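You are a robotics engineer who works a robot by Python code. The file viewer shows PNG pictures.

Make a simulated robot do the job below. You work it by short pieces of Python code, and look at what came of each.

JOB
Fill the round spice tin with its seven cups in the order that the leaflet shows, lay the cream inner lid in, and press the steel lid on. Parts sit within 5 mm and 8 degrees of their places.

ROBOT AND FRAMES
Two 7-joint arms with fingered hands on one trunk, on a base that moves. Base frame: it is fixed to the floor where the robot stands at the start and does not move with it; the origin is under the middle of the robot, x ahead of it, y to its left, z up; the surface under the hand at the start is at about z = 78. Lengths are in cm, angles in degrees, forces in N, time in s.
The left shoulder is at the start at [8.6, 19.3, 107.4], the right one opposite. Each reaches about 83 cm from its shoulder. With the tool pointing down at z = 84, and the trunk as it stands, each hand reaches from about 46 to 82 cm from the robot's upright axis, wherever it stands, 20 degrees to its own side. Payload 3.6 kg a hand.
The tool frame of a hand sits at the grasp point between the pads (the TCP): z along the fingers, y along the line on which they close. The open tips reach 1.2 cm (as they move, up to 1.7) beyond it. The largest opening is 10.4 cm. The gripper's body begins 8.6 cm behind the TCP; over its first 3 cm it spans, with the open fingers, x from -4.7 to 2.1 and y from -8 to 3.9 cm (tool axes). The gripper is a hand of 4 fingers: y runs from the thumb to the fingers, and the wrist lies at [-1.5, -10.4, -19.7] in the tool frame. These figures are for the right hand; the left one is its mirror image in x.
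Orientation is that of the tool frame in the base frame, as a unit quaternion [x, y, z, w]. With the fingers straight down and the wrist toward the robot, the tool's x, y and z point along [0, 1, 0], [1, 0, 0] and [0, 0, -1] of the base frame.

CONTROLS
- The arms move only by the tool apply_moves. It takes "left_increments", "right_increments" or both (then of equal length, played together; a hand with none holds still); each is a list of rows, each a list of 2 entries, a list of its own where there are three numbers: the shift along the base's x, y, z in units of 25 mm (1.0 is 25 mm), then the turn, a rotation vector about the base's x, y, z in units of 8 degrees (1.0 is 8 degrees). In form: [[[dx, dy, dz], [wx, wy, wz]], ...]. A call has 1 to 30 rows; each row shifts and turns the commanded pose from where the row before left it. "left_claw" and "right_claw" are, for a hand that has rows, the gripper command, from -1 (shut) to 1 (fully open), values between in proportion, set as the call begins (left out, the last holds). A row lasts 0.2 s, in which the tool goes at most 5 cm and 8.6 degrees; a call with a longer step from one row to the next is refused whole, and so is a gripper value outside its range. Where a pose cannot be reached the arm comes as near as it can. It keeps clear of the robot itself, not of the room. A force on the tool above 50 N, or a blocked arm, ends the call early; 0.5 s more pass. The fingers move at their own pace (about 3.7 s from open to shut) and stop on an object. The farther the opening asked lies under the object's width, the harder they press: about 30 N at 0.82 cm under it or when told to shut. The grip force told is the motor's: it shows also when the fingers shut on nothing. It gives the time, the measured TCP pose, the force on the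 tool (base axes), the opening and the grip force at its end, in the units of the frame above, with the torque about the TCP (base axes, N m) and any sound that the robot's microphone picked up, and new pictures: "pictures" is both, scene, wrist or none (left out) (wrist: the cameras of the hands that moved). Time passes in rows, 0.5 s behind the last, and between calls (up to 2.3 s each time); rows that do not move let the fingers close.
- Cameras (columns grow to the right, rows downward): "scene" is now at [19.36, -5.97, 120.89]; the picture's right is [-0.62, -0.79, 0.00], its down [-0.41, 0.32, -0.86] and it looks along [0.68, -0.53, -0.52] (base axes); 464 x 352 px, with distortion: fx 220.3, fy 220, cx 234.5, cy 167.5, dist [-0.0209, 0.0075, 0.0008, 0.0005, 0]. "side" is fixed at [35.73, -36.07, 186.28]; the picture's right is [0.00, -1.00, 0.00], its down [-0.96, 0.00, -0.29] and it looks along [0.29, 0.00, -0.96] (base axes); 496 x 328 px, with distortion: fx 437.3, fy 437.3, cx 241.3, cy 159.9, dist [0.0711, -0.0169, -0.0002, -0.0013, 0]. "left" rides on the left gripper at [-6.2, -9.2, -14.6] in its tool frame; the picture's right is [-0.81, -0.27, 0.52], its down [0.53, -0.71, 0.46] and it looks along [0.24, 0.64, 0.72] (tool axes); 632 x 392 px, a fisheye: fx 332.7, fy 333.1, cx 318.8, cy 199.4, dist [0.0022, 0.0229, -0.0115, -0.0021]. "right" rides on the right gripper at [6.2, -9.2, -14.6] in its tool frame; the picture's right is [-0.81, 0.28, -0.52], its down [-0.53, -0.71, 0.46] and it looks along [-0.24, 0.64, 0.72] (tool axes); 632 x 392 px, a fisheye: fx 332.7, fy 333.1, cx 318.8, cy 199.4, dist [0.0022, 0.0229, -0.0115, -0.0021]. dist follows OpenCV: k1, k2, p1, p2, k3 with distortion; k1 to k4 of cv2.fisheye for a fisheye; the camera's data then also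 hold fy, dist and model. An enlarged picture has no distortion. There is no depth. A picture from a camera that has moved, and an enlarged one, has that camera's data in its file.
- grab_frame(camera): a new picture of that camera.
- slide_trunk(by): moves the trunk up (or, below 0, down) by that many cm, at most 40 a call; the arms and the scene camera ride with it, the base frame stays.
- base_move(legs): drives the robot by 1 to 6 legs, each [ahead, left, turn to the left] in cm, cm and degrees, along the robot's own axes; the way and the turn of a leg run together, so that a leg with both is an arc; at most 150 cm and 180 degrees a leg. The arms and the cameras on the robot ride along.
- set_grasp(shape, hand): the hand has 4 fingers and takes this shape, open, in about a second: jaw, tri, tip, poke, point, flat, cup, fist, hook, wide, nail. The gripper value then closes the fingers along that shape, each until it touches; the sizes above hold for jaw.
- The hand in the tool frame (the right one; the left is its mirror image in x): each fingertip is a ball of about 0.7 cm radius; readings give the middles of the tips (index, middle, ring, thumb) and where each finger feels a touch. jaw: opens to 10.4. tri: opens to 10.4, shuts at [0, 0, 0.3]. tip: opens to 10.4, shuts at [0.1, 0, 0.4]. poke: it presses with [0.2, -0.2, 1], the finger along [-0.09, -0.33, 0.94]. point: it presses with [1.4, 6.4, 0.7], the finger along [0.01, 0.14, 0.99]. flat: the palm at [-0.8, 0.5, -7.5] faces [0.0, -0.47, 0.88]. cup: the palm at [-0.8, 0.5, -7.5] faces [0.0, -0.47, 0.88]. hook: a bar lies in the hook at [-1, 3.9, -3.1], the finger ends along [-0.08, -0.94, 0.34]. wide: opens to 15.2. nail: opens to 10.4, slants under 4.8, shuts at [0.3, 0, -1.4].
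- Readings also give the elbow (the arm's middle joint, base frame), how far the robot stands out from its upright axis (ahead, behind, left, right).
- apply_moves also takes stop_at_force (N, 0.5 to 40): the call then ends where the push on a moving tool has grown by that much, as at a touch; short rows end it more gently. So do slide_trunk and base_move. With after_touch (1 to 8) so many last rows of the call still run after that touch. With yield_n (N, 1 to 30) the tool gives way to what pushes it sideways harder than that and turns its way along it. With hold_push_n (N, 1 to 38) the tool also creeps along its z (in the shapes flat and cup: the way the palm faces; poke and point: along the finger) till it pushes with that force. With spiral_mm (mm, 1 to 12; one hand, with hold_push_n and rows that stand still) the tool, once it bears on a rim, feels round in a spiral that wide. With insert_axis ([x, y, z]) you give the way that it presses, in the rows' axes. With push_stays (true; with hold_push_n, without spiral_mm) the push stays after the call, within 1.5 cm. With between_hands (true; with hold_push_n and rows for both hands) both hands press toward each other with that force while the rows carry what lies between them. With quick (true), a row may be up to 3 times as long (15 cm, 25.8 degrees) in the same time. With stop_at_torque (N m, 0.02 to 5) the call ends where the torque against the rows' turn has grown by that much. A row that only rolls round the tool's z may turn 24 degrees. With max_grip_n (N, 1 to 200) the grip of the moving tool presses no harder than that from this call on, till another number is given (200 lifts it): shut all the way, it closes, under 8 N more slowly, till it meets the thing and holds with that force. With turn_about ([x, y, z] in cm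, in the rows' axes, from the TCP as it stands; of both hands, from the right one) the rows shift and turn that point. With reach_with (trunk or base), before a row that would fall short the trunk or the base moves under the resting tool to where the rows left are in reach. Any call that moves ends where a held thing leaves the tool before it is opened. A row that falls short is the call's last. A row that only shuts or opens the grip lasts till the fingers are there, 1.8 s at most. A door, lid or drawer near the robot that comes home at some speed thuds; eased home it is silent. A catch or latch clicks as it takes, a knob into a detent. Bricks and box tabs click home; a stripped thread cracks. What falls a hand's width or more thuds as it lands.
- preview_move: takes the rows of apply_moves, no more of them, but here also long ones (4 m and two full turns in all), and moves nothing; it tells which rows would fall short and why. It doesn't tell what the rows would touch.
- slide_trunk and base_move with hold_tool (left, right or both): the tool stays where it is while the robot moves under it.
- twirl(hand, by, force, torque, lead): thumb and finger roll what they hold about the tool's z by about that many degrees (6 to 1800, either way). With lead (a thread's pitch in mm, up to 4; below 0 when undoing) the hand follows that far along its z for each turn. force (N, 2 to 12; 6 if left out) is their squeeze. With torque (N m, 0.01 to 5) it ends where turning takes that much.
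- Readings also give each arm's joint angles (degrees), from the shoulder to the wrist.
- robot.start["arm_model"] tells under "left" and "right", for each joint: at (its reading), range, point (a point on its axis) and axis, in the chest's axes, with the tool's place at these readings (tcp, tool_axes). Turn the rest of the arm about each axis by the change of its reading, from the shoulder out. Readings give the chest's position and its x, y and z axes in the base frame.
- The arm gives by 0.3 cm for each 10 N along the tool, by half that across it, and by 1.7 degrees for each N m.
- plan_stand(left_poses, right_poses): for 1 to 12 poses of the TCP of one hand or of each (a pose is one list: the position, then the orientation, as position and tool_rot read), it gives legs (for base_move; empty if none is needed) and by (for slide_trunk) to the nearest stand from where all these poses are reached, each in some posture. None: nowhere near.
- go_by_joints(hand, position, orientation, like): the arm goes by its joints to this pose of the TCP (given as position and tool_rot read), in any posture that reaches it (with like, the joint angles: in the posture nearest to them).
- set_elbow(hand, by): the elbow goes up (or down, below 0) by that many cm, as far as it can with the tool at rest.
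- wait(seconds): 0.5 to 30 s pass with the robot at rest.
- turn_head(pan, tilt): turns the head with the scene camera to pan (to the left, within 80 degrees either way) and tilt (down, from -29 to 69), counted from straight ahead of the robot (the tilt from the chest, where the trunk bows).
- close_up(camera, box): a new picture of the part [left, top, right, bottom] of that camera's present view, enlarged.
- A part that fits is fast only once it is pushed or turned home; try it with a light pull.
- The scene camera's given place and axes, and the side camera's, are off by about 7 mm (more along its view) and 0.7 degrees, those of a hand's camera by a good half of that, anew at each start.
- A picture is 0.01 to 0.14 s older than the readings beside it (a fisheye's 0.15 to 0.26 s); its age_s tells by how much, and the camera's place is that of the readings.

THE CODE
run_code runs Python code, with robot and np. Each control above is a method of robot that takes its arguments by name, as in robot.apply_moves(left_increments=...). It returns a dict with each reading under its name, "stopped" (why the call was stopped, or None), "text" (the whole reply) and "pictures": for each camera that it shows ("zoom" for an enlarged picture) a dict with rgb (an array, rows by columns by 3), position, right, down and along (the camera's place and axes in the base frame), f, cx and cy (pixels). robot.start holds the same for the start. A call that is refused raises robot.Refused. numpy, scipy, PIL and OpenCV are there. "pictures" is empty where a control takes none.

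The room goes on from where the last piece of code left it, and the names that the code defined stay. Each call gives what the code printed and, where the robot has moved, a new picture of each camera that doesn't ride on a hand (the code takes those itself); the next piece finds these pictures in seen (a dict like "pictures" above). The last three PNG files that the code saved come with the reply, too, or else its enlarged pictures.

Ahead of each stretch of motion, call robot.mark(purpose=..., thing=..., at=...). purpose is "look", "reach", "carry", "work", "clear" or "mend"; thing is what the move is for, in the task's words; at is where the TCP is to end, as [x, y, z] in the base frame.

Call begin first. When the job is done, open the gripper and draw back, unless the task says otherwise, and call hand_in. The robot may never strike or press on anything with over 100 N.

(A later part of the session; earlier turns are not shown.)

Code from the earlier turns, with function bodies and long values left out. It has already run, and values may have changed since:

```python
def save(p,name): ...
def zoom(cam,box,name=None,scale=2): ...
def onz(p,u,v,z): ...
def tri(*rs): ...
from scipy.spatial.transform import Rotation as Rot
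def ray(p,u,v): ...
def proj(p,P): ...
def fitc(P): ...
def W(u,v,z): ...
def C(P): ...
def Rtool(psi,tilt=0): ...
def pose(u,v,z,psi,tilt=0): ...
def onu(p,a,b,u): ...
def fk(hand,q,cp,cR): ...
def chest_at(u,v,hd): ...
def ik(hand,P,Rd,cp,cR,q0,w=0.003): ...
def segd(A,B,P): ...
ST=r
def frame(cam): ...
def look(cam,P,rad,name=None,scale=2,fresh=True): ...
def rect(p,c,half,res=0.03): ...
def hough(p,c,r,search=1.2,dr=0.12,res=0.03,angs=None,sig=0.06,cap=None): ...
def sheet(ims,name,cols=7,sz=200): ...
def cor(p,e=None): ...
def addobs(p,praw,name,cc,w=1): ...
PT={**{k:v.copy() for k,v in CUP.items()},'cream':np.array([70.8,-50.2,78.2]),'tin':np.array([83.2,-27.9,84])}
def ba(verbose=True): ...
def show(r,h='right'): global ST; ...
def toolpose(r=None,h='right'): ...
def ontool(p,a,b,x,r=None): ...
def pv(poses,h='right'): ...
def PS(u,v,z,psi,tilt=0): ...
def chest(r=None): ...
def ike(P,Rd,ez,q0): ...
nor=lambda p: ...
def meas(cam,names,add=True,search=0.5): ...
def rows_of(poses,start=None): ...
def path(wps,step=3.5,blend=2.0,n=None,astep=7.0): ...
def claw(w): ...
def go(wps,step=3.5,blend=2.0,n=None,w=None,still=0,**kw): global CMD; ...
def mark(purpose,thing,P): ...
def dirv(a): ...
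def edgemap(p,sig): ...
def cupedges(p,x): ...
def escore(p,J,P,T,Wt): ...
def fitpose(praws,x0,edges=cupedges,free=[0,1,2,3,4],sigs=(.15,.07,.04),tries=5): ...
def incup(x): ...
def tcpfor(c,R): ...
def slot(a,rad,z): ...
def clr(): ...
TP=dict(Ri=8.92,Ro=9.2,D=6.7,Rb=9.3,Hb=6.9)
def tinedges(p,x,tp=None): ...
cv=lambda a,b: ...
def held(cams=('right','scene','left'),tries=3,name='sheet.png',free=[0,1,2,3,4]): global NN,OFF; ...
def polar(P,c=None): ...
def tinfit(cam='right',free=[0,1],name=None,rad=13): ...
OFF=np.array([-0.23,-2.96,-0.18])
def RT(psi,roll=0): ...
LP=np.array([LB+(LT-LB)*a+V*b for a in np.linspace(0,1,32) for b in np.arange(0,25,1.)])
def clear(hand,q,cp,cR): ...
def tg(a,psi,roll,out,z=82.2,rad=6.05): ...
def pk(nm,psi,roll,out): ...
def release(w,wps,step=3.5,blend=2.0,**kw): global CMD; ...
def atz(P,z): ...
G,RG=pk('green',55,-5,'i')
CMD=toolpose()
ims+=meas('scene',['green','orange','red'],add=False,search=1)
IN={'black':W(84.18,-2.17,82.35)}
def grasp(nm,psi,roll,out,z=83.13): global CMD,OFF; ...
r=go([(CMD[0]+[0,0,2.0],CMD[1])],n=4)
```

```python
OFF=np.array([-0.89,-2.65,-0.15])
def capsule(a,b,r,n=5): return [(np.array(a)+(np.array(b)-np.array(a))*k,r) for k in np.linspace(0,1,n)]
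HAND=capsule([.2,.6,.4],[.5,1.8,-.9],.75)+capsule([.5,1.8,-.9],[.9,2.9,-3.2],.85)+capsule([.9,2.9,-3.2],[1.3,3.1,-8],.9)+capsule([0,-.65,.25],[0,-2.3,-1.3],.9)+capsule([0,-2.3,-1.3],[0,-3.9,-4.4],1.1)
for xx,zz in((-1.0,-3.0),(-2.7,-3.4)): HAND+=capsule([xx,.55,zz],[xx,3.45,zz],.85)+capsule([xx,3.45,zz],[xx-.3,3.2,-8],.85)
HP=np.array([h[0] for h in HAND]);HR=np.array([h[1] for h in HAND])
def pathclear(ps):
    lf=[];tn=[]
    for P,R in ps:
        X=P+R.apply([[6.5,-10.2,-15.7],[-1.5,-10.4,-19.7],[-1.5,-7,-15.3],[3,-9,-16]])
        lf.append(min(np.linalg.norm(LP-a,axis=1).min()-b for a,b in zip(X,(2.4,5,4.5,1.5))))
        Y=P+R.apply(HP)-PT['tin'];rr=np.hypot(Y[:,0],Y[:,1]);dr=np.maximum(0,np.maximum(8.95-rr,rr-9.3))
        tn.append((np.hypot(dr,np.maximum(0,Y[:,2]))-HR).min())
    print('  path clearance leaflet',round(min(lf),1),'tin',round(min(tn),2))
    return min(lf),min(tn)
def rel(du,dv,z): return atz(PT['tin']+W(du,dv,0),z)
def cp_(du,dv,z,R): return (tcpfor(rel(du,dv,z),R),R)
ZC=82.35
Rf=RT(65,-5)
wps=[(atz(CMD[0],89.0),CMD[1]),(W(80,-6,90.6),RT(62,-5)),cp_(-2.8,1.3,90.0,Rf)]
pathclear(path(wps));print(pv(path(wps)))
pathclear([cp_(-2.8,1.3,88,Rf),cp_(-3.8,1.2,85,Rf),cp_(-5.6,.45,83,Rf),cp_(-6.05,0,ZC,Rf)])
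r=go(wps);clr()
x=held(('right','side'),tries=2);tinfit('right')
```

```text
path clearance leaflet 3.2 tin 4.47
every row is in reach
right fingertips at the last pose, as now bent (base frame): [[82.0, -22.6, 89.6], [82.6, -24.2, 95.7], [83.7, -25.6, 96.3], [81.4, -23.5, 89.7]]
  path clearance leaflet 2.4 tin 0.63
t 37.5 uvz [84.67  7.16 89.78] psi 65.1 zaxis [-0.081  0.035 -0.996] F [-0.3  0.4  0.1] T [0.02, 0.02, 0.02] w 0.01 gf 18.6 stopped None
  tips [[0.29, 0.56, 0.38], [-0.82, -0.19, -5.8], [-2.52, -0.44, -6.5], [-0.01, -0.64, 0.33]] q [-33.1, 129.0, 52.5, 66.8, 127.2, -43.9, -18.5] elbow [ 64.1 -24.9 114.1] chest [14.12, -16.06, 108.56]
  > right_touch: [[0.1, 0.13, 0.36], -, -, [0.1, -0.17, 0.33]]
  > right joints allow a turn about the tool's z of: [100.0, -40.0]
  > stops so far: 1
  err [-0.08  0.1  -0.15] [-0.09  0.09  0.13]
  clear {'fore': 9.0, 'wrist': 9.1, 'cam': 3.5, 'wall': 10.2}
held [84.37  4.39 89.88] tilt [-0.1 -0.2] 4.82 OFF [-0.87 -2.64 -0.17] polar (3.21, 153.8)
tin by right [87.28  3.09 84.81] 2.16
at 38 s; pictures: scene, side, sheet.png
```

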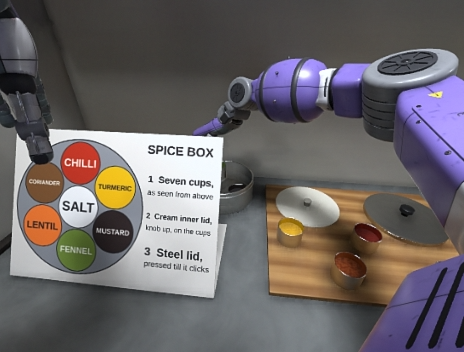

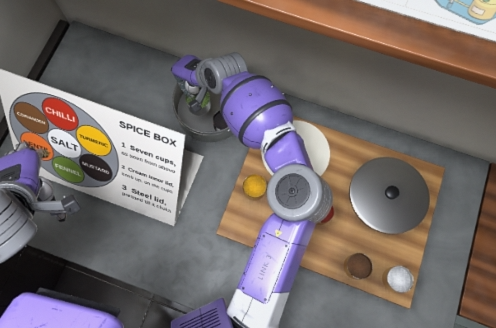

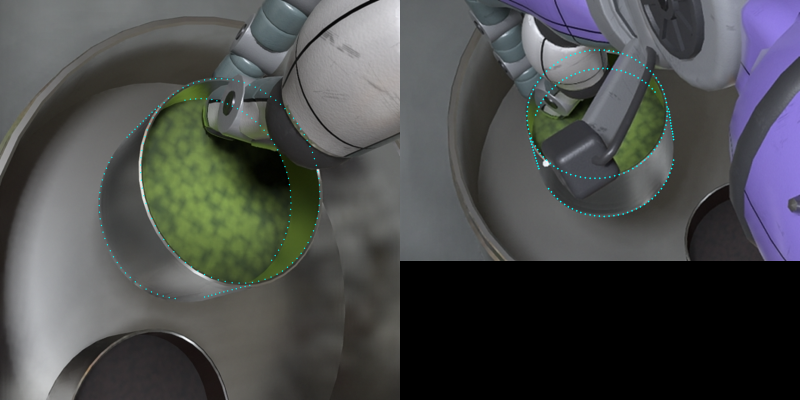

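```python
def local(extra=(),name='sheet.png'):
    t,R=toolpose();c=t+R.apply(OFF);frame('right');ims=[];out={}
    for nm,P in [('held',c)]+[(k,IN[k]) for k in extra]:
        p=cor(look('right',P,4.6,fresh=False));cc,rr,s,vis=hough(p,P,2.85,search=.45,dr=0);ims.append(vis);out[nm]=cc
        print(nm,C(cc).round(2),'d',C(cc-P)[:2].round(2),round(s,2),polar(cc))
    xx,s,im=fitpose([look('right',PT['tin']-[0,0,2],11,fresh=False)],np.r_[PT['tin'],0,0],edges=tinedges,free=[0,1],tries=2,sigs=(.06,.03))
    print('tin d',C(xx[:3]-PT['tin']).round(2),'held polar',polar(out['held'],xx[:3]));out['tin']=xx[:3]
    sheet(ims+im,name,len(ims)+1,380);return out
r=go([cp_(-3.8,1.2,85,Rf),cp_(-5.65,.35,ZC+.6,Rf)],step=2);clr()
L=local(['black'])
```

```text
t 39.4 uvz [82.    6.14 82.96] psi 65.0 zaxis [-0.078  0.039 -0.996] F [ 0.5  0.5 -1.2] T [-0.03, 0.04, -0.04] w 0.01 gf 18.0 stopped None
  tips [[0.29, 0.56, 0.38], [-0.82, -0.19, -5.8], [-2.52, -0.44, -6.5], [-0.01, -0.64, 0.33]] q [-36.4, 125.6, 48.1, 77.1, 122.1, -32.3, -13.8] elbow [ 64.2 -26.1 112.4] chest [14.11, -16.06, 108.57]
  > right_touch: [[0.08, 0.07, 0.39], -, -, [0.06, -0.1, 0.35]]
  > right joints allow a turn about the tool's z of: [10.0, -50.0]
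  > stops so far: 1
  err [0.09 0.05 0.1 ] [ 0.13 -0.03  0.01]
  clear {'fore': 7.2, 'wrist': 6.2, 'cam': 2.4, 'wall': 13.1}
held [81.39  3.55 83.05] d [-0.29  0.17] 2.54 (5.88, 174.4)
black [84.13 -2.08 82.35] d [-0.05  0.09] 3.11 (5.94, -121.7)
tin d [-0.06  0.09  0.  ] held polar (5.82, 175.3)
at 39 s; pictures: scene, side, sheet.png
```

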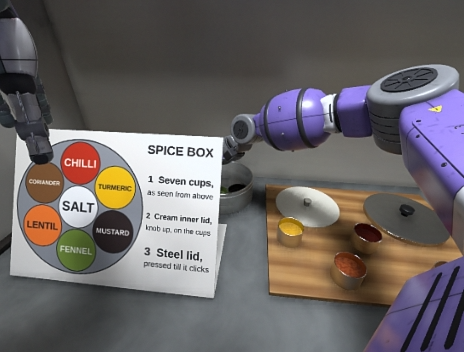

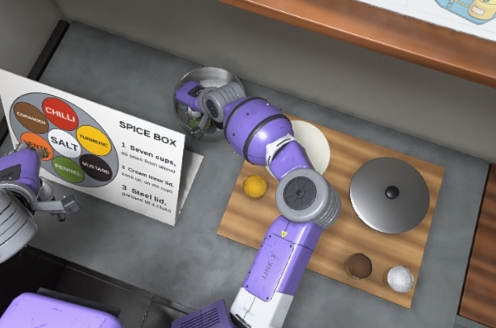

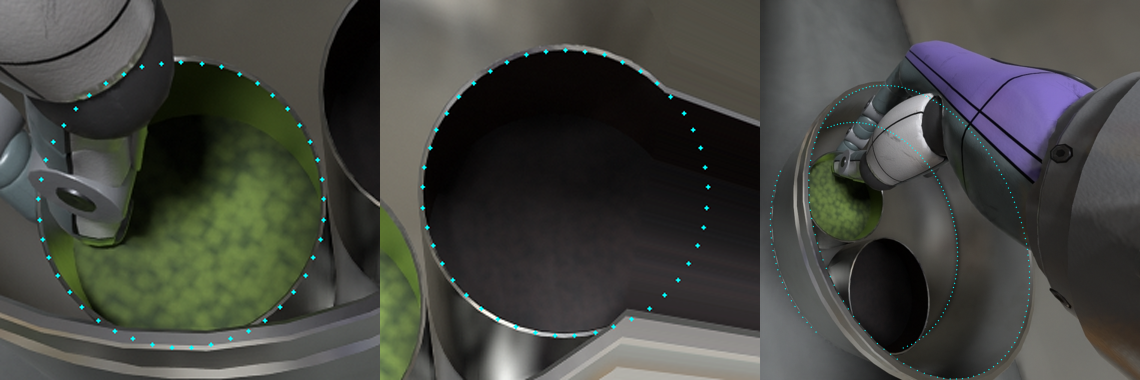

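```python
def setdown(L,a,rad=6.03,extra=()):
    d=L['tin']+rad*dirv(a)-L['held'];d[2]=0;print('shift',C(d).round(2))
    P,R=CMD;h=L['held'][2]-ZC
    r=go([(P+d-[0,0,h-.35],R),(P+d-[0,0,h+.45],R)],n=7,blend=.1,stop_at_force=2.5)
    return local(extra)
L=setdown(L,179.7,extra=['black'])
```

```text
shift [-0.23 -0.45  0.  ]
t 41.1 uvz [81.67  5.77 82.26] psi 65.0 zaxis [-0.081  0.037 -0.996] F [ 0.2 -1.3  0.3] T [0.03, -0.02, -0.03] w 0.01 gf 17.9 stopped stopped in row 6 (right hand): the force on the tool changed by as much as was asked; the commanded pose now lies on the row's line, as far along as the tool got
  tips [[0.19, 0.39, 0.39], [-0.82, -0.19, -5.8], [-2.52, -0.44, -6.5], [0.09, -0.63, 0.31]] q [-36.5, 124.8, 47.6, 78.2, 121.4, -31.3, -13.5] elbow [ 64.  -27.  112.3] chest [14.1, -16.06, 108.57]
  > right_touch: [[0.08, 0.1, 0.43], -, -, [0.04, -0.16, 0.27]]
  > right joints allow a turn about the tool's z of: [10.0, -50.0]
  > stops so far: 1
  > stopped in row 6 (right hand): the force on the tool changed by as much as was asked; the commanded pose now lies on the row's line, as far along as the tool got
  err [0. 0. 0.] [0. 0. 0.]
held [81.09  3.01 82.35] d [-0.26  0.  ] 2.54 (6.16, 179.6)
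black [84.07 -2.18 82.35] d [-0.11 -0.01] 3.18 (6.06, -121.7)
tin d [-0.09 -0.    0.  ] held polar (6.07, 179.6)
at 41 s; pictures: scene, side, sheet.png
```

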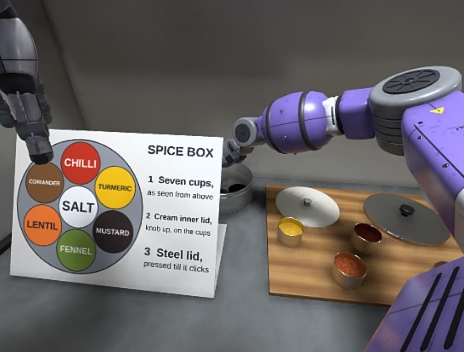

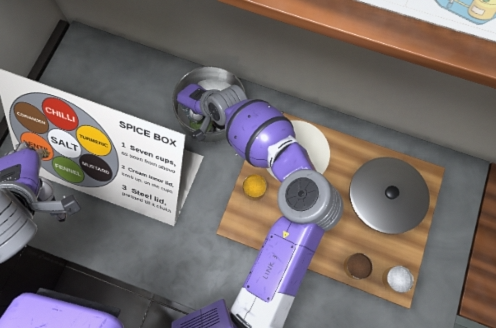

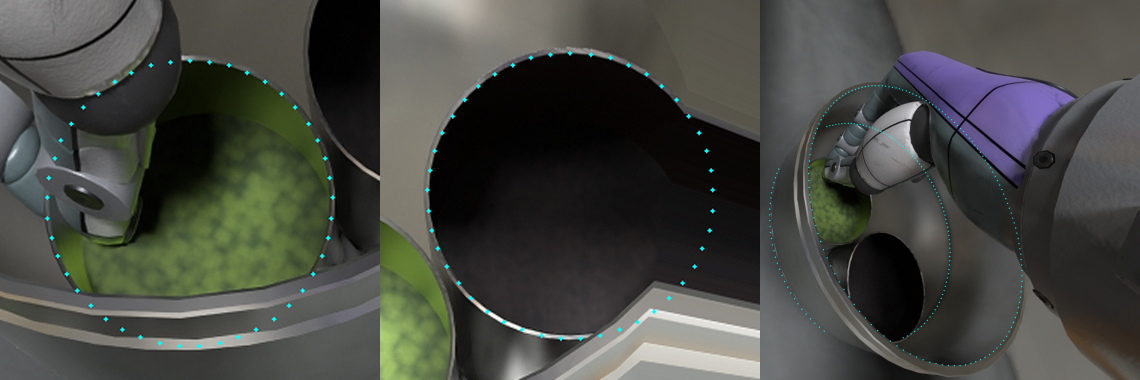

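```python
import io,contextlib
def quiet(f,*a,**k):
    with contextlib.redirect_stdout(io.StringIO()): return f(*a,**k)
for nm,a,out,opts in [('tur',-60,'i',[(75,0),(85,0),(75,10),(85,10)]),('len',120,'t',[(70,0),(85,0),(95,0),(85,8),(95,8)]),('chi',0,'t',[(15,0),(25,0),(35,0),(25,8),(35,8)]),('cor',60,'t',[(50,0),(60,0),(70,0)])]:
    for psi,roll in opts:
        o=[]
        for sw in (0,19):
            P=slot(a,6.05,82.22)+(2.85 if out=='i' else -2.8)*dirv(psi+sw);R=RT(psi,roll)
            lf,tn=quiet(pathclear,[(P,R)])
            ball=P+R.apply([0,1.2 if out=='i' else -1.4,0])
            nb=[round(float(np.linalg.norm((ball-slot(a+s,6.05,0))[:2])-3.7),1) for s in(-60,60)]
            o.append((round(float(lf),1),round(float(tn),2),nb))
        print(nm,psi,roll,o)
```

```text
tur 75 0 [(12.9, 1.02, [4.4, -1.3]), (12.1, 1.89, [3.6, -0.5])]
tur 85 0 [(14.4, 1.47, [3.9, -0.8]), (13.7, 1.75, [3.0, 0.1])]
tur 75 10 [(11.2, 1.75, [4.4, -1.3]), (10.5, 2.23, [3.6, -0.5])]
tur 85 10 [(12.9, 1.74, [3.9, -0.8]), (12.3, 1.94, [3.0, 0.1])]
len 70 0 [(3.7, 1.31, [4.8, -1.7]), (4.5, 1.91, [4.1, -1.0])]
len 85 0 [(7.0, 1.45, [4.0, -0.8]), (7.7, 1.87, [3.2, 0.1])]
len 95 0 [(9.3, 1.56, [3.4, -0.1]), (9.9, 1.81, [2.5, 0.8])]
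len 85 8 [(5.8, 1.13, [4.0, -0.8]), (6.5, 1.59, [3.2, 0.1])]
len 95 8 [(8.2, 1.29, [3.4, -0.1]), (8.8, 1.63, [2.5, 0.8])]
chi 15 0 [(5.9, 0.58, [0.6, 2.7]), (6.5, 0.12, [-0.3, 3.5])]
chi 25 0 [(7.4, 0.34, [-0.1, 3.4]), (8.2, -0.03, [-1.0, 4.1])]
chi 35 0 [(8.0, 0.17, [-0.8, 4.0]), (8.5, -0.04, [-1.5, 4.6])]
chi 25 8 [(5.7, 0.81, [-0.1, 3.4]), (6.3, 0.4, [-1.0, 4.1])]
chi 35 8 [(7.1, 0.66, [-0.8, 4.0]), (7.9, 0.32, [-1.5, 4.6])]
cor 50 0 [(6.3, 1.44, [2.4, 0.9]), (7.0, 1.05, [1.5, 1.8])]
cor 60 0 [(7.3, 1.06, [1.7, 1.7]), (8.0, 0.6, [0.7, 2.5])]
cor 70 0 [(8.8, 0.73, [0.9, 2.4]), (9.6, 0.25, [0.0, 3.2])]
at 41 s; pictures: none, as the robot has not moved
```

```python
IN['green']=L['held']-(L['tin']-PT['tin'])
G,RG=pk('orange',70,8,'t')
P,R=CMD
wps=[(atz(P+W(1.5,-.3,0),85.5),R),(atz(P+W(2.2,-3,0),88.3),R),(W(79,-8,89),RT(68,0)),(atz(G,87.5),RG),(atz(G,86),RG)]
pathclear(path(wps));txt=pv(path(wps)+[(atz(G,83.1),RG),(atz(G,89),RG)]);print(txt)
if txt.startswith('every'):
    mark('clear','fennel cup',atz(G,86))
    r=release(1.1,wps)
    def survey(cam='side',names=None,upd=True):
        c=tinfit(cam);frame(cam);ims=[]
        for k in names or IN:
            p=cor(look(cam,IN[k],4.6,fresh=False));cc,rr,s,vis=hough(p,IN[k],2.85,search=.6,dr=0);ims.append(vis)
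            print(k,C(cc).round(2),'d',C(cc-IN[k])[:2].round(2),round(s,2),polar(cc,c))
            if upd: IN[k]=cc
        return ims
    ims=survey()
    ims+=meas('right',['orange'],add=False)+meas('scene',['orange'],add=False);sheet(ims,'sheet.png',4,280)
```

```text
path clearance leaflet 2.4 tin 1.37
every row is in reach
right fingertips at the last pose, as now bent (base frame): [[46.8, -47.5, 88.6], [46.5, -48.1, 94.9], [47.6, -49.3, 95.9], [46.2, -48.4, 88.7]]
t 46.2 uvz [ 60.47 -28.58  86.02] psi 70.1 zaxis [ 0.126 -0.047 -0.991] F [-1.4 -0.4 -0.4] T [-0.01, -0.01, -0.01] w 1.13 gf 0.1 stopped None
  tips [[0.01, 1.34, 0.41], [-0.74, -0.41, -4.71], [-2.47, -0.76, -5.65], [-0.09, -1.41, 0.26]] q [-14.1, 32.7, 78.7, 137.8, 90.3, -89.0, -34.5] elbow [ 33.8 -49.2  90.6] chest [14.02, -16.02, 108.5]
  > right joints allow a turn about the tool's z of: [10.0, -140.0]
  > stops so far: 1
  err [-0.07 -0.17  0.02] [0.01 0.28 0.13]
tin by side [87.25  2.96 84.81] 2.72
black [84.17 -2.18 82.35] d [-0.01 -0.01] 3.13 (5.99, -120.9)
green [81.16  2.97 82.35] d [-0.02 -0.04] 3.05 (6.09, 179.9)
right orange [ 61.77 -25.71  83.12] d [0.25 0.01] 2.834 3.37
scene orange [ 61.56 -25.75  83.12] d [ 0.04 -0.02] 2.818 3.9
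at 46 s; pictures: scene, side, sheet.png
```

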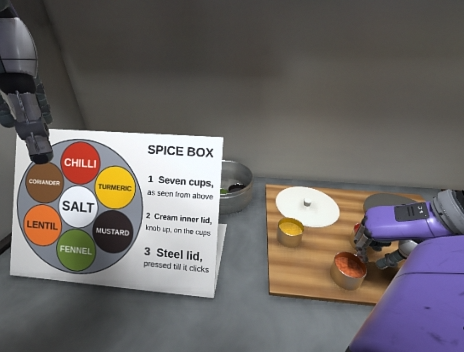

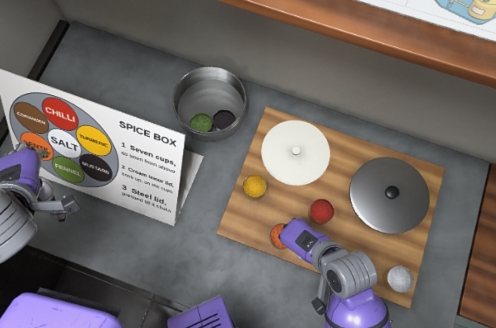

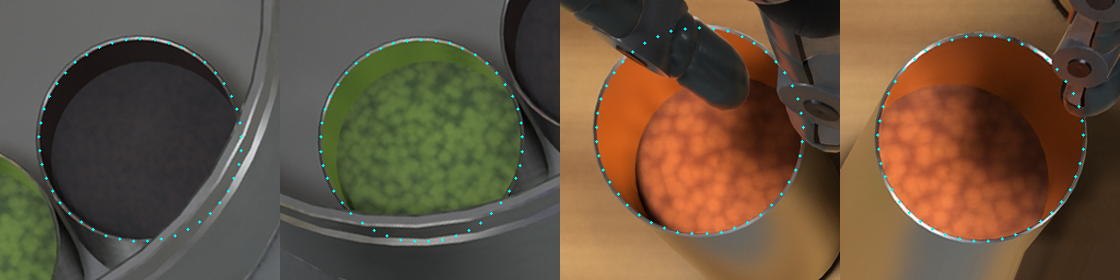

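```python
PT['orange']=W(61.65,-25.72,83.12)
mark('reach','lentil cup',atz(G,83.07))
x=grasp('orange',70,8,'t',z=83.07)
```

```text
t 48.0 uvz [ 60.74 -28.48  83.27] psi 70.1 zaxis [ 0.126 -0.047 -0.991] F [ 0.1 -0.1 -0.4] T [-0.01, 0.02, 0.0] w 1.13 gf 0.1 stopped None
  tips [[0.01, 1.34, 0.41], [-0.74, -0.41, -4.71], [-2.47, -0.76, -5.65], [-0.09, -1.41, 0.26]] q [-14.0, 29.9, 73.3, 136.7, 86.0, -85.9, -38.2] elbow [ 32.5 -48.4  89.7] chest [14.02, -16.02, 108.5]
  > right_touch: [[0.32, 1.55, 1.25], -, -, -]
  > right joints allow a turn about the tool's z of: [20.0, -160.0]
  > stops so far: 1
  err [-0.04 -0.14  0.2 ] [0.01 0.28 0.13]
t 50.0 uvz [ 60.73 -28.48  83.28] psi 70.1 zaxis [ 0.124 -0.045 -0.991] F [-0.1  0.8 -0.6] T [0.01, -0.01, 0.0] w 0.16 gf 8.1 stopped None
  tips [[0.2, 0.47, 0.39], [-0.77, -0.43, -5.68], [-2.43, -0.54, -6.37], [-0.09, -0.69, 0.17]] q [-14.0, 29.9, 73.3, 136.7, 86.0, -85.9, -38.2] elbow [ 32.5 -48.4  89.7] chest [14.02, -16.02, 108.5]
  > left_mean force: [-0.03, 0.25, 0.06]
  > right_mean force: [0.05, 0.06, 0.01]
  > right_touch: [[0.12, 0.17, 0.43], -, -, [0.2, -0.24, 0.19]]
  > right joints allow a turn about the tool's z of: [20.0, -160.0]
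  > stops so far: 1
  err [-0.05 -0.14  0.15] [0.13 0.4  0.13]
held [ 61.52 -25.92  83.4 ] tilt [-0.8  0.8] 4.84 OFF [ 0.11  2.68 -0.14] polar (38.68, -131.7)
at 50 s; pictures: scene, side, sheet.png
```

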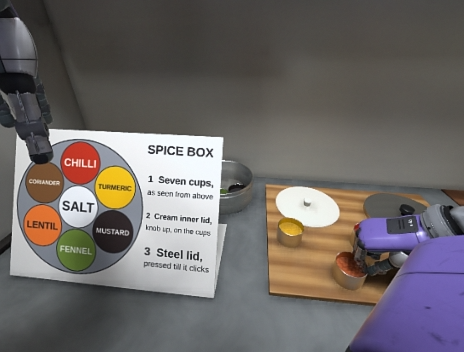

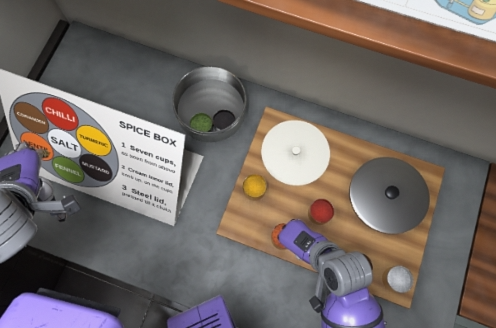

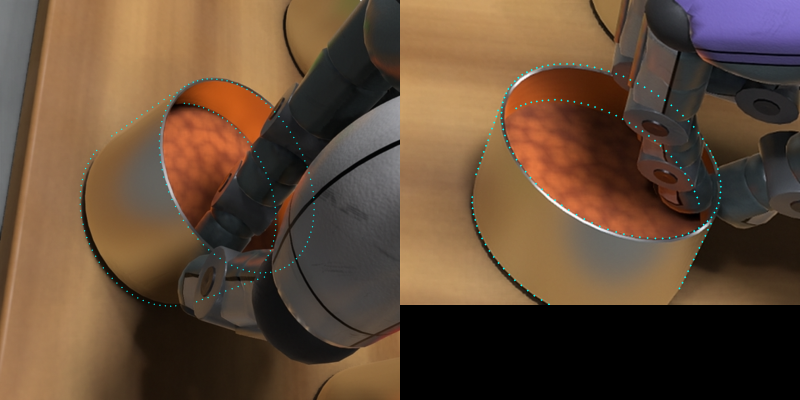

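```python
mark('carry','lentil cup',tcpfor(slot(120,6,82.35),RT(100,8)))
r=go([(CMD[0]+[0,0,1.5],CMD[1])],n=4)
x=held(('right','scene'),tries=2)
```

```text
t 51.2 uvz [ 60.71 -28.46  84.74] psi 70.1 zaxis [ 0.126 -0.045 -0.991] F [-0.9  0.2 -1. ] T [-0.01, 0.04, 0.01] w 0.19 gf 8.1 stopped None
  tips [[0.08, 0.6, 0.43], [-0.82, -0.31, -5.86], [-2.53, -0.42, -6.63], [-0.09, -0.69, 0.17]] q [-14.2, 31.6, 75.8, 137.3, 88.0, -87.3, -36.0] elbow [ 33.6 -49.   90.3] chest [14.03, -16.02, 108.5]
  > right_touch: [[0.06, 0.13, 0.25], -, -, [0.04, -0.13, 0.3]]
  > right joints allow a turn about the tool's z of: [10.0, -150.0]
  > stops so far: 1
  err [-0.08 -0.12  0.11] [0.13 0.28 0.13]
held [ 61.76 -25.81  84.29] tilt [-13.6   2.8] 4.77 OFF [-0.03  2.85  0.46] polar (38.45, -131.5)
at 51 s; pictures: scene, side, sheet.png
```

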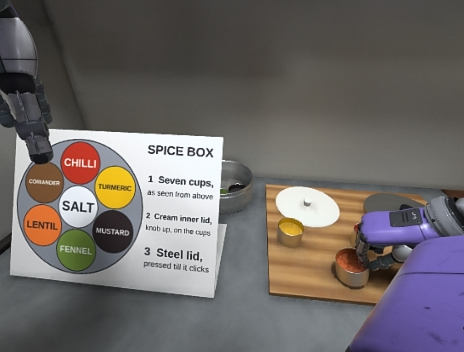

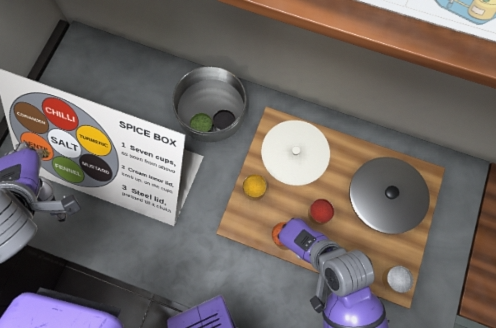

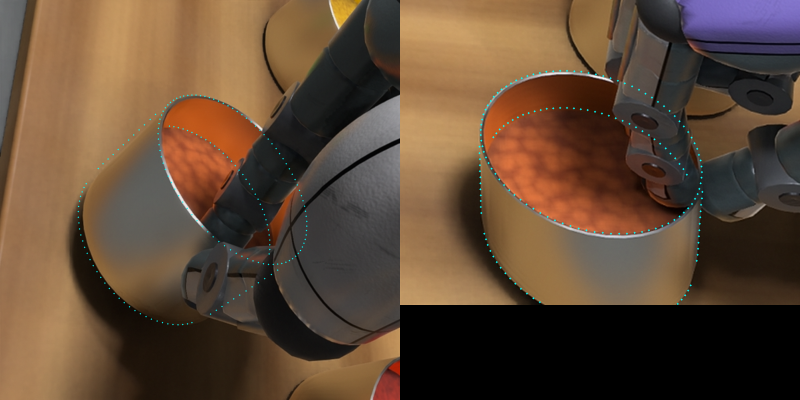

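```python
def RT(psi,roll=0,pitch=0): return Rtool(psi)*Rot.from_rotvec([0,-np.radians(roll),0])*Rot.from_rotvec([-np.radians(pitch),0,0])
mark('mend','lentil cup',CMD[0]-[0,0,1.5])
r=go([(CMD[0]-[0,0,1.45],CMD[1])],n=4)
x=held(('right','scene'),tries=3)
P,R=CMD
ps=[(P,R),(P+[0,0,.4],RT(70,6,3)),(P+[0,0,.8],RT(70,3,9)),(P+[0,0,.9],RT(70,0,15))]
r=robot.apply_moves(right_increments=rows_of(ps),right_claw=claw(1.0));CMD=ps[-1];show(r)
ims=meas('right',['orange'],add=False,search=1.2)+meas('scene',['orange'],add=False,search=1.2);sheet(ims,'sheet.png',4,280)
look('scene',P,6,'h1')
```

```text
t 52.4 uvz [ 60.84 -28.48  83.28] psi 70.1 zaxis [ 0.126 -0.045 -0.991] F [-0.1 -1.   0.4] T [0.0, 0.02, -0.01] w 0.1 gf 7.6 stopped None
  tips [[0.08, 0.6, 0.43], [-0.82, -0.31, -5.86], [-2.53, -0.42, -6.63], [0.14, -0.79, 0.25]] q [-14.1, 30.0, 73.4, 136.8, 86.1, -85.9, -38.0] elbow [ 32.6 -48.6  89.7] chest [14.02, -16.02, 108.5]
  > right_touch: [[0.21, 0.24, 0.34], -, -, [0.13, -0.13, 0.21]]
  > right joints allow a turn about the tool's z of: [20.0, -160.0]
  > stops so far: 1
  err [ 0.06 -0.14  0.1 ] [0.13 0.28 0.13]
held [ 61.97 -26.03  83.3 ] tilt [-1.7  0.6] 5.2 OFF [-0.23  2.69  0.01] polar (38.47, -131.1)
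t 54.5 uvz [ 60.84 -28.45  84.13] psi 70.1 zaxis [ 0.09   0.244 -0.966] F [-0.8 -0.3  0.5] T [0.03, 0.02, 0.0] w 1.18 gf 0.1 stopped None
  tips [[0.09, 1.21, 0.36], [-0.95, -0.48, -4.67], [-2.5, -0.71, -5.61], [0.03, -1.26, 0.32]] q [-10.1, 25.1, 76.0, 127.2, 100.9, -85.8, -46.9] elbow [ 31.1 -46.9  87.4] chest [14.03, -16.02, 108.5]
  > right joints allow a turn about the tool's z of: [40.0, -170.0]
  > stops so far: 1
right orange [ 62.03 -25.76  83.12] d [ 0.38 -0.04] 2.84 2.95
scene orange [ 61.95 -26.11  83.12] d [ 0.3  -0.39] 2.81 3.82
at 54 s; pictures: scene, side, sheet.png, h1.png
```

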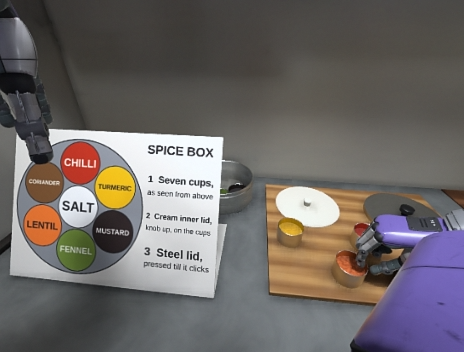

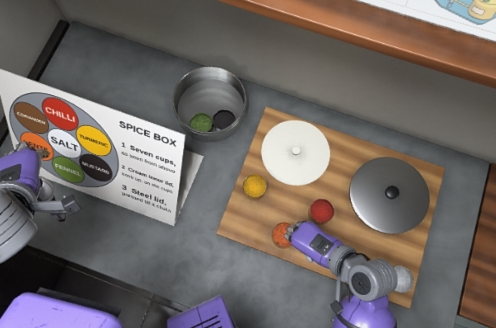

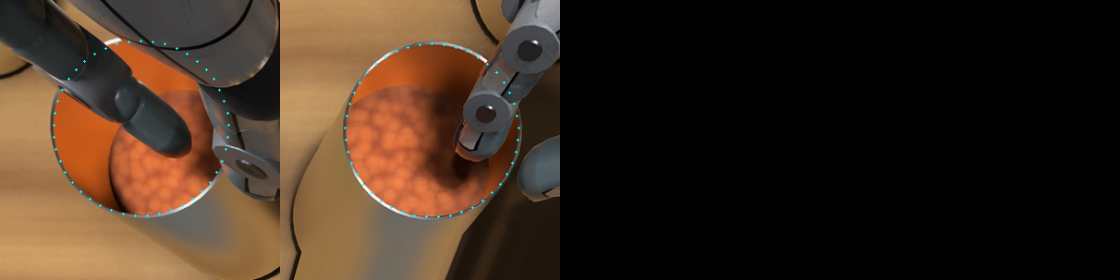

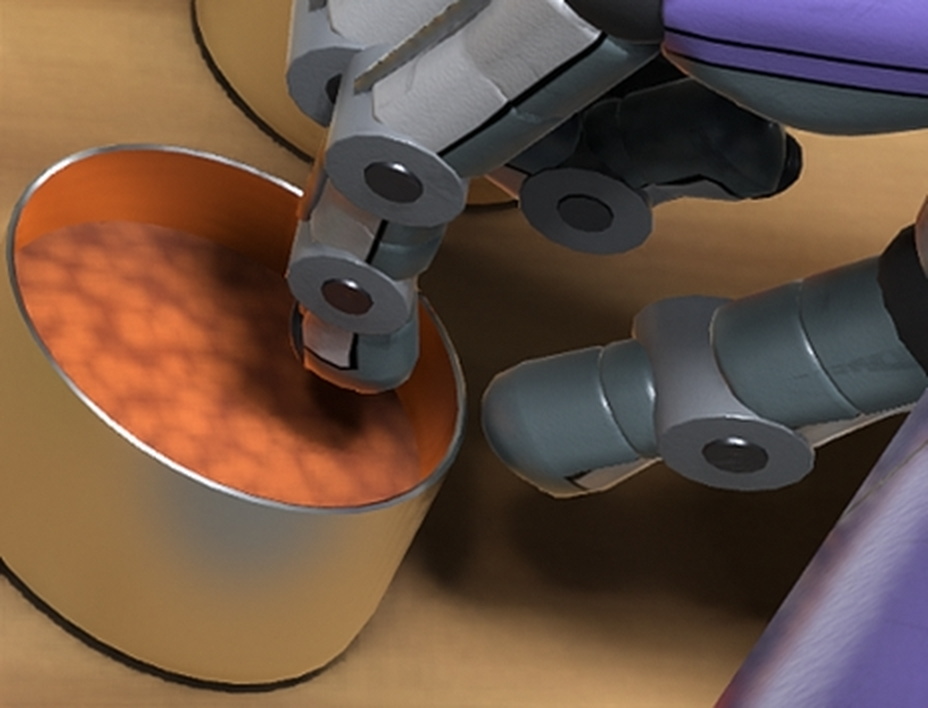

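```python
def pk(nm,psi,roll,out,pitch=0):
    R=RT(psi,roll,pitch);return PT[nm]+(2.84 if out=='i' else -2.84)*dirv(psi)-R.apply([0.08,-0.05,0.3])*[1,1,0],R
def grasp(nm,psi,roll,out,z=83.13,pitch=0,direct=False):
    global OFF,CMD
    G,RG=pk(nm,psi,roll,out,pitch)
    e=toolpose()[0]-CMD[0];G=G-e*.7;z=z-e[2]*.5
    r=go(([] if direct else [(atz(G,84.6),RG)])+[(atz(G,z),RG)],n=5 if direct else 7,blend=.5,stop_at_force=3)
    if toolpose()[0][2]>z+.35: print('HIGH STOP');return False
    r=go([],w=0,still=4,max_grip_n=18)
    t,R=toolpose();OFF=R.inv().apply(atz(PT[nm],83.28)-t)
    return held(('right','scene'),tries=2)
PT['orange']=W(61.84,-25.97,83.28)
x=grasp('orange',70,0,'t',z=83.0,pitch=15,direct=True)
if ST['right_gripper_force']>12:
    mark('carry','lentil cup',tcpfor(slot(120,6,82.35),RT(102,0,15)))
    r=go([(CMD[0]+[0,0,1.8],CMD[1])],n=4)
    x=held(('right','scene'),tries=2)
```

```text
t 55.8 uvz [ 60.73 -28.65  83.09] psi 70.3 zaxis [ 0.089  0.244 -0.966] F [-0.   0.6  0.4] T [0.02, -0.02, 0.0] w 1.18 gf 0.2 stopped None
  tips [[0.09, 1.21, 0.36], [-0.95, -0.48, -4.67], [-2.5, -0.71, -5.61], [0.03, -1.26, 0.32]] q [-9.9, 24.3, 74.7, 126.1, 99.9, -85.4, -48.9] elbow [ 31.  -46.5  87.2] chest [14.02, -16.02, 108.5]
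  > right joints allow a turn about the tool's z of: [40.0, -170.0]
  > stops so far: 1
  err [-0.16 -0.04  0.12] [ 0.05 -0.11  0.25]
t 57.5 uvz [ 60.78 -28.65  83.1 ] psi 70.3 zaxis [ 0.089  0.241 -0.967] F [-0.5 -0.7  0.7] T [-0.03, 0.03, -0.02] w 0.0 gf 17.6 stopped None
  tips [[0.18, 0.4, 0.47], [-0.95, -0.46, -5.38], [-2.45, -0.58, -6.29], [0.0, -0.59, 0.15]] q [-9.9, 24.4, 74.7, 126.1, 99.9, -85.4, -48.8] elbow [ 31.2 -46.6  87.5] chest [14.02, -16.02, 108.5]
  > left_mean force: [0.0, -0.01, -0.08]
  > right_mean force: [-0.01, 0.01, 0.12]
  > right_touch: [[0.19, 0.06, 0.32], -, -, [0.05, -0.19, 0.28]]
  > right joints allow a turn about the tool's z of: [40.0, -170.0]
  > stops so far: 1
  err [-0.12 -0.03  0.13] [-0.18 -0.11  0.24]
held [ 61.77 -26.08  83.41] tilt [-0.6  0.7] 5.14 OFF [-0.07  2.74  0.41] polar (38.64, -131.2)
t 58.6 uvz [ 60.74 -28.68  84.74] psi 70.3 zaxis [ 0.089  0.241 -0.967] F [ 0.1 -0.7 -1.3] T [-0.01, 0.02, -0.02] w 0.0 gf 17.9 stopped None
  tips [[0.18, 0.4, 0.47], [-0.94, -0.28, -5.83], [-2.55, -0.39, -6.54], [0.0, -0.59, 0.15]] q [-10.4, 26.0, 77.2, 127.1, 101.7, -86.3, -46.2] elbow [ 31.6 -46.7  87.7] chest [14.02, -16.02, 108.5]
  > right_touch: [[0.05, 0.12, 0.38], -, -, [0.01, -0.12, 0.27]]
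  > right joints allow a turn about the tool's z of: [40.0, -170.0]
  > stops so far: 1
  err [-0.16 -0.07 -0.03] [-0.18 -0.11  0.24]
held [ 61.79 -26.14  85.07] tilt [-0.7  0.3] 5.45 OFF [-0.13  2.74  0.39] polar (38.68, -131.2)
at 59 s; pictures: scene, side, sheet.png
```

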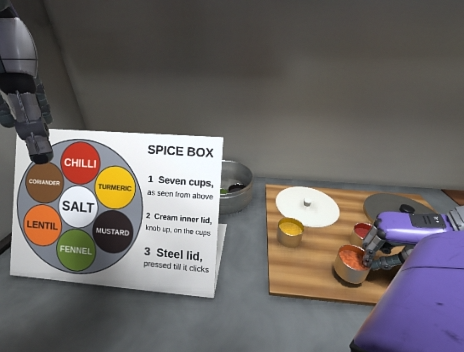

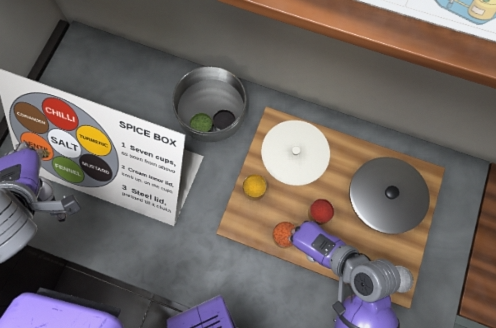

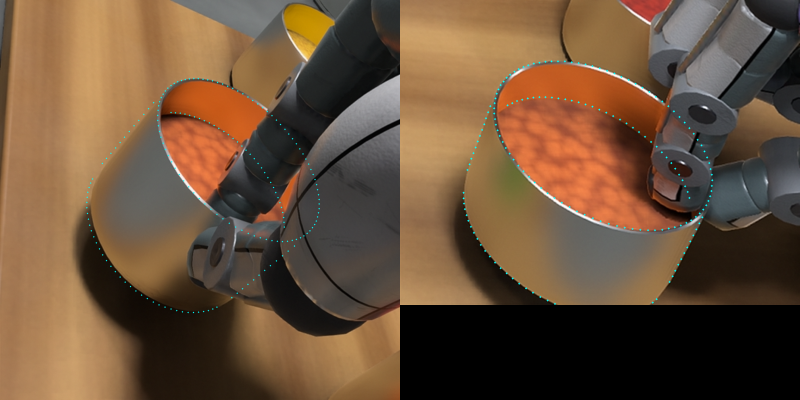

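```python
Rl=RT(103,0,15)
wps=[(atz(CMD[0],89.5),CMD[1]),(W(77,-12,91),RT(85,0,15)),cp_(-1.5,4.2,90.0,Rl)]
fin=[cp_(-1.8,4.5,86,Rl),cp_(-2.5,5.1,ZC+.6,Rl),cp_(-3.08,5.2,ZC-.3,Rl)]
pathclear(path(wps)+fin);txt=pv(path(wps)+fin);print(txt)
if txt.startswith('every'):
    r=go(wps);clr()
    x=held(('right','side'),tries=3);tinfit('right')
```

```text
path clearance leaflet 14.2 tin 2.39
every row is in reach
right fingertips at the last pose, as now bent (base frame): [[81.0, -24.1, 81.5], [81.7, -26.6, 87.3], [83.3, -27.1, 88.0], [81.0, -25.2, 81.4]]
t 62.4 uvz [86.22  4.46 89.62] psi 103.1 zaxis [-0.059  0.256 -0.965] F [-0.1 -0.3 -1. ] T [-0.04, 0.0, -0.02] w 0.0 gf 18.1 stopped None
  tips [[0.18, 0.4, 0.47], [-0.94, -0.28, -5.83], [-2.55, -0.39, -6.54], [0.0, -0.59, 0.15]] q [-48.0, 132.7, 61.2, 35.9, 164.9, -71.5, -86.8] elbow [ 64.8 -21.9 109.4] chest [14.02, -16.03, 108.49]
  > right_touch: [[0.11, 0.02, 0.28], -, -, [0.03, -0.22, 0.45]]
  > right joints allow a turn about the tool's z of: [70.0, 0.0]
  > stops so far: 1
  err [-0.01 -0.   -0.05] [0.21 0.01 0.07]
  clear {'fore': 13.2, 'wrist': 13.3, 'cam': 14.1, 'wall': 2.6}
held [85.55  6.97 90.11] tilt [-0.6  0.6] 4.96 OFF [0.08 2.63 0.21] polar (4.34, 113.0)
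tin by right [87.27  3.27 84.81] 2.99
at 62 s; pictures: scene, side, sheet.png
```

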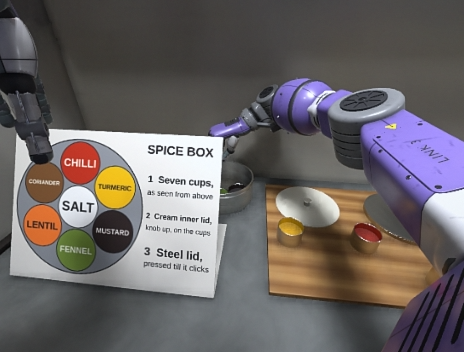

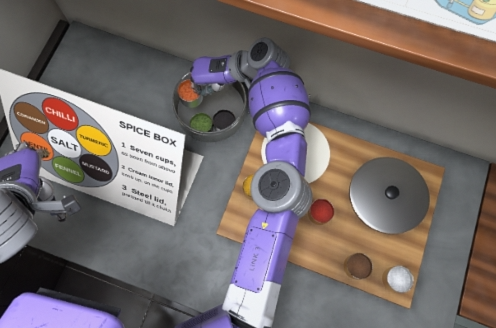

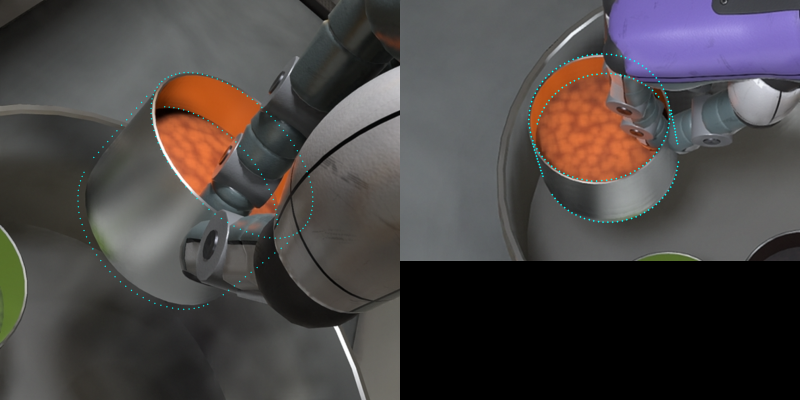

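```python
PT['held2']=x[:3].copy();PT['g_in']=IN['green'].copy()
ims=meas('right',['held2','g_in'],search=.7)+meas('side',['held2','g_in'])
praw=look('right',PT['tin']-[0,0,2],12);xx,s,im=fitpose([praw],np.r_[PT['tin'],0,0],edges=tinedges,free=[0,1,2],tries=3,sigs=(.08,.04));print(C(xx[:3]))
addobs(cor(praw),praw,'tin',xx[:3],.5)
ba()
x=held(('right',),tries=4,name='a.png');x=held(('right','side'),tries=3,name='b.png')
sheet(ims+im,'sheet.png',5,300)
```

```text
right held2 [85.51  7.03 90.11] d [-0.05  0.07] 2.723 2.86
right g_in [81.3   3.29 82.35] d [0.14 0.32] 2.842 3.47
side held2 [85.45  6.95 90.11] d [-0.1  -0.02] 2.81 3.42
side g_in [81.2   2.97 82.35] d [0.04 0.  ] 2.818 3.12
[87.24833152  3.25385115 84.89013235]
side [-0.08  0.41 -0.25  0.17 -0.04 -0.02] [0.41 0.46 0.14 0.25 0.22 0.09]
scene [ 0.1   0.11  0.82  0.45  0.76 -0.42] [0.14 0.14 0.08 0.17 0.15 0.09]
left [ 0.17 -0.29  0.    0.06  0.22 -0.12] [0.17 0.18 0.14 0.17 0.21 0.17]
right [-0.4   0.05 -0.53 -0.01  0.2  -0.02] [0.06 0.08 0.09 0.07 0.06 0.09]
yellow [ 70.31 -15.41  83.3 ] [0.07 0.06 0.09]
green [ 61.97 -16.75  83.29] [0.06 0.06 0.09]
orange [ 61.37 -25.59  83.3 ] [0.06 0.06 0.09]
red [ 70.26 -32.43  83.29] [0.07 0.07 0.09]
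black [ 62.28 -35.32  83.29] [0.06 0.07 0.09]
brown [ 61.16 -44.22  83.3 ] [0.07 0.09 0.09]
white [ 61.66 -53.4   83.3 ] [0.08 0.11 0.09]
cream [ 83.35 -21.93  79.39] [0.1  0.08 0.13]
tin [87.05  3.03 85.03] [0.09 0.07 0.12]
held1 [84.52 -1.17 90.7 ] [0.11 0.07 0.14]
held2 [85.36  7.07 90.15] [0.08 0.1  0.11]
g_in [81.1   3.1  82.53] [0.07 0.09 0.16]
rms 0.96 [('right', 'green', 2.2), ('right', 'i1', 3.4)]
held [85.49  7.34 89.95] tilt [ 0.1 -0.1] 2.45 OFF [0.06 2.96 0.46] polar (4.58, 109.9)
held [85.45  7.1  90.14] tilt [-0.2 -0.2] 5.35 OFF [0.16 2.78 0.22] polar (4.37, 111.5)
at 62 s; pictures: a.png, b.png, sheet.png
```

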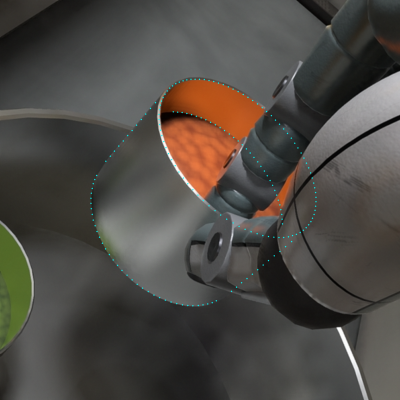

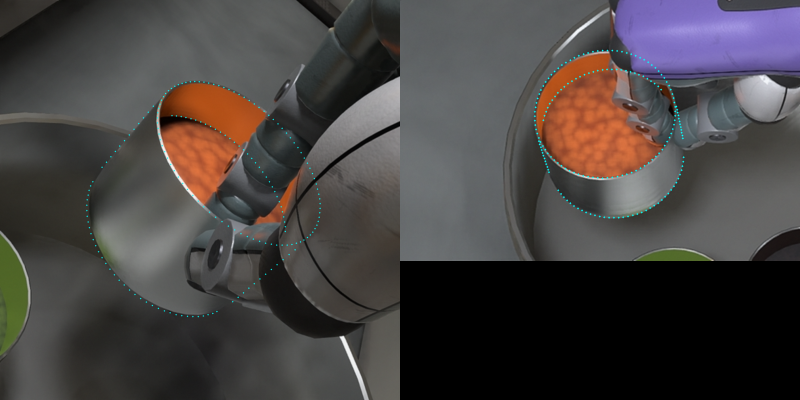

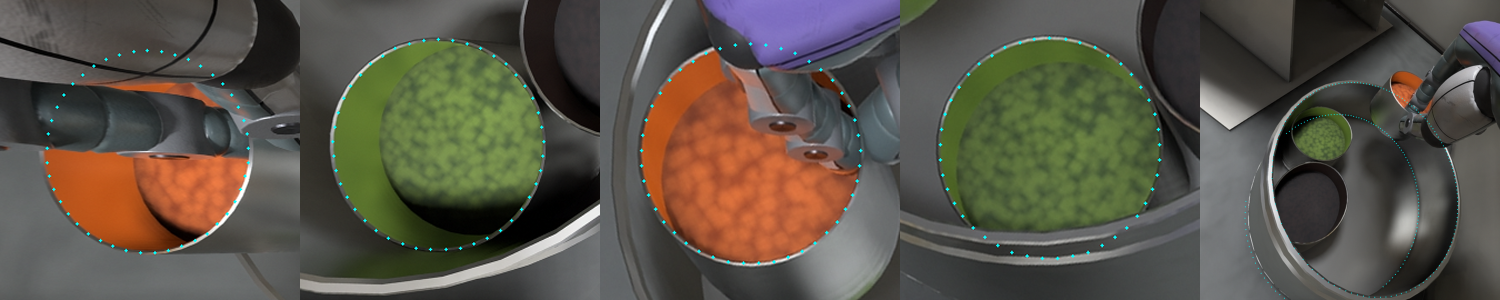

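```python
ZC=82.47;OFF=np.array([0.1,2.85,0.4]);TP.update(Ri=8.96)
for k in IN: IN[k]=atz(IN[k],ZC)
r=go([cp_(-1.8,4.4,86,Rl),cp_(-2.55,5.05,ZC+.6,Rl)],step=2);clr()
def local2(cams=('side','right'),name='sheet.png'):
    t,R=toolpose();c=t+R.apply(OFF);ims=[];res={}
    for cam in cams:
        frame(cam);out={}
        xx,s,im=fitpose([look(cam,PT['tin']-[0,0,2],12,fresh=False)],np.r_[PT['tin'],0,0],edges=tinedges,free=[0,1],tries=2,sigs=(.07,.04));out['tin']=xx[:3]
        print(cam,'tin d',C(xx[:3]-PT['tin']).round(2))
        for nm,P in [('held',c)]+list(IN.items()):
            try: p=cor(look(cam,P,4.6,fresh=False))
            except Exception as ex: continue
            cc,rr,s,vis=hough(p,P,2.82,search=.45,dr=0);ims.append(vis);out[nm]=cc
            print('  ',nm,'d',C(cc-P)[:2].round(2),round(s,2),polar(cc,out['tin']))
        res[cam]=out;ims+=im
    sheet(ims,name,(len(ims)+len(cams)-1)//len(cams),260 if len(ims)<=10 else 200);return res
LL=local2()
```

```text
t 64.0 uvz [85.3   5.21 82.67] psi 103.1 zaxis [-0.059  0.256 -0.965] F [ 0.   0.2 -0.8] T [-0.03, -0.04, 0.02] w 0.0 gf 18.3 stopped None
  tips [[0.15, 0.42, 0.42], [-0.94, -0.28, -5.83], [-2.55, -0.39, -6.54], [0.0, -0.59, 0.15]] q [-61.0, 132.5, 77.1, 36.3, 155.4, -67.3, -88.5] elbow [ 64.8 -21.7 104.8] chest [14.02, -16.02, 108.51]
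  > right_touch: [[0.02, 0.11, 0.31], -, -, [0.12, -0.11, 0.3]]
  > right joints allow a turn about the tool's z of: [70.0, 0.0]
  > stops so far: 1
  err [ 0.06 -0.12 -0.05] [0.21 0.01 0.07]
  clear {'fore': 12.3, 'wrist': 15.2, 'cam': 15.1, 'wall': 3.5}
side tin d [0.06 0.01 0.  ]
   held d [0.03 0.02] 3.25 (5.55, 117.1)
   black d [-0.12  0.12] 3.15 (5.95, -121.0)
   green d [-0.08  0.15] 3.25 (6.03, 179.3)
right tin d [-0.11  0.05  0.  ]
   held d [-0.01  0.27] 3.02 (5.68, 115.0)
   black d [-0.15  0.15] 3.24 (5.88, -119.8)
   green d [-0.11  0.15] 3.8 (5.89, 179.7)
at 64 s; pictures: scene, side, sheet.png
```

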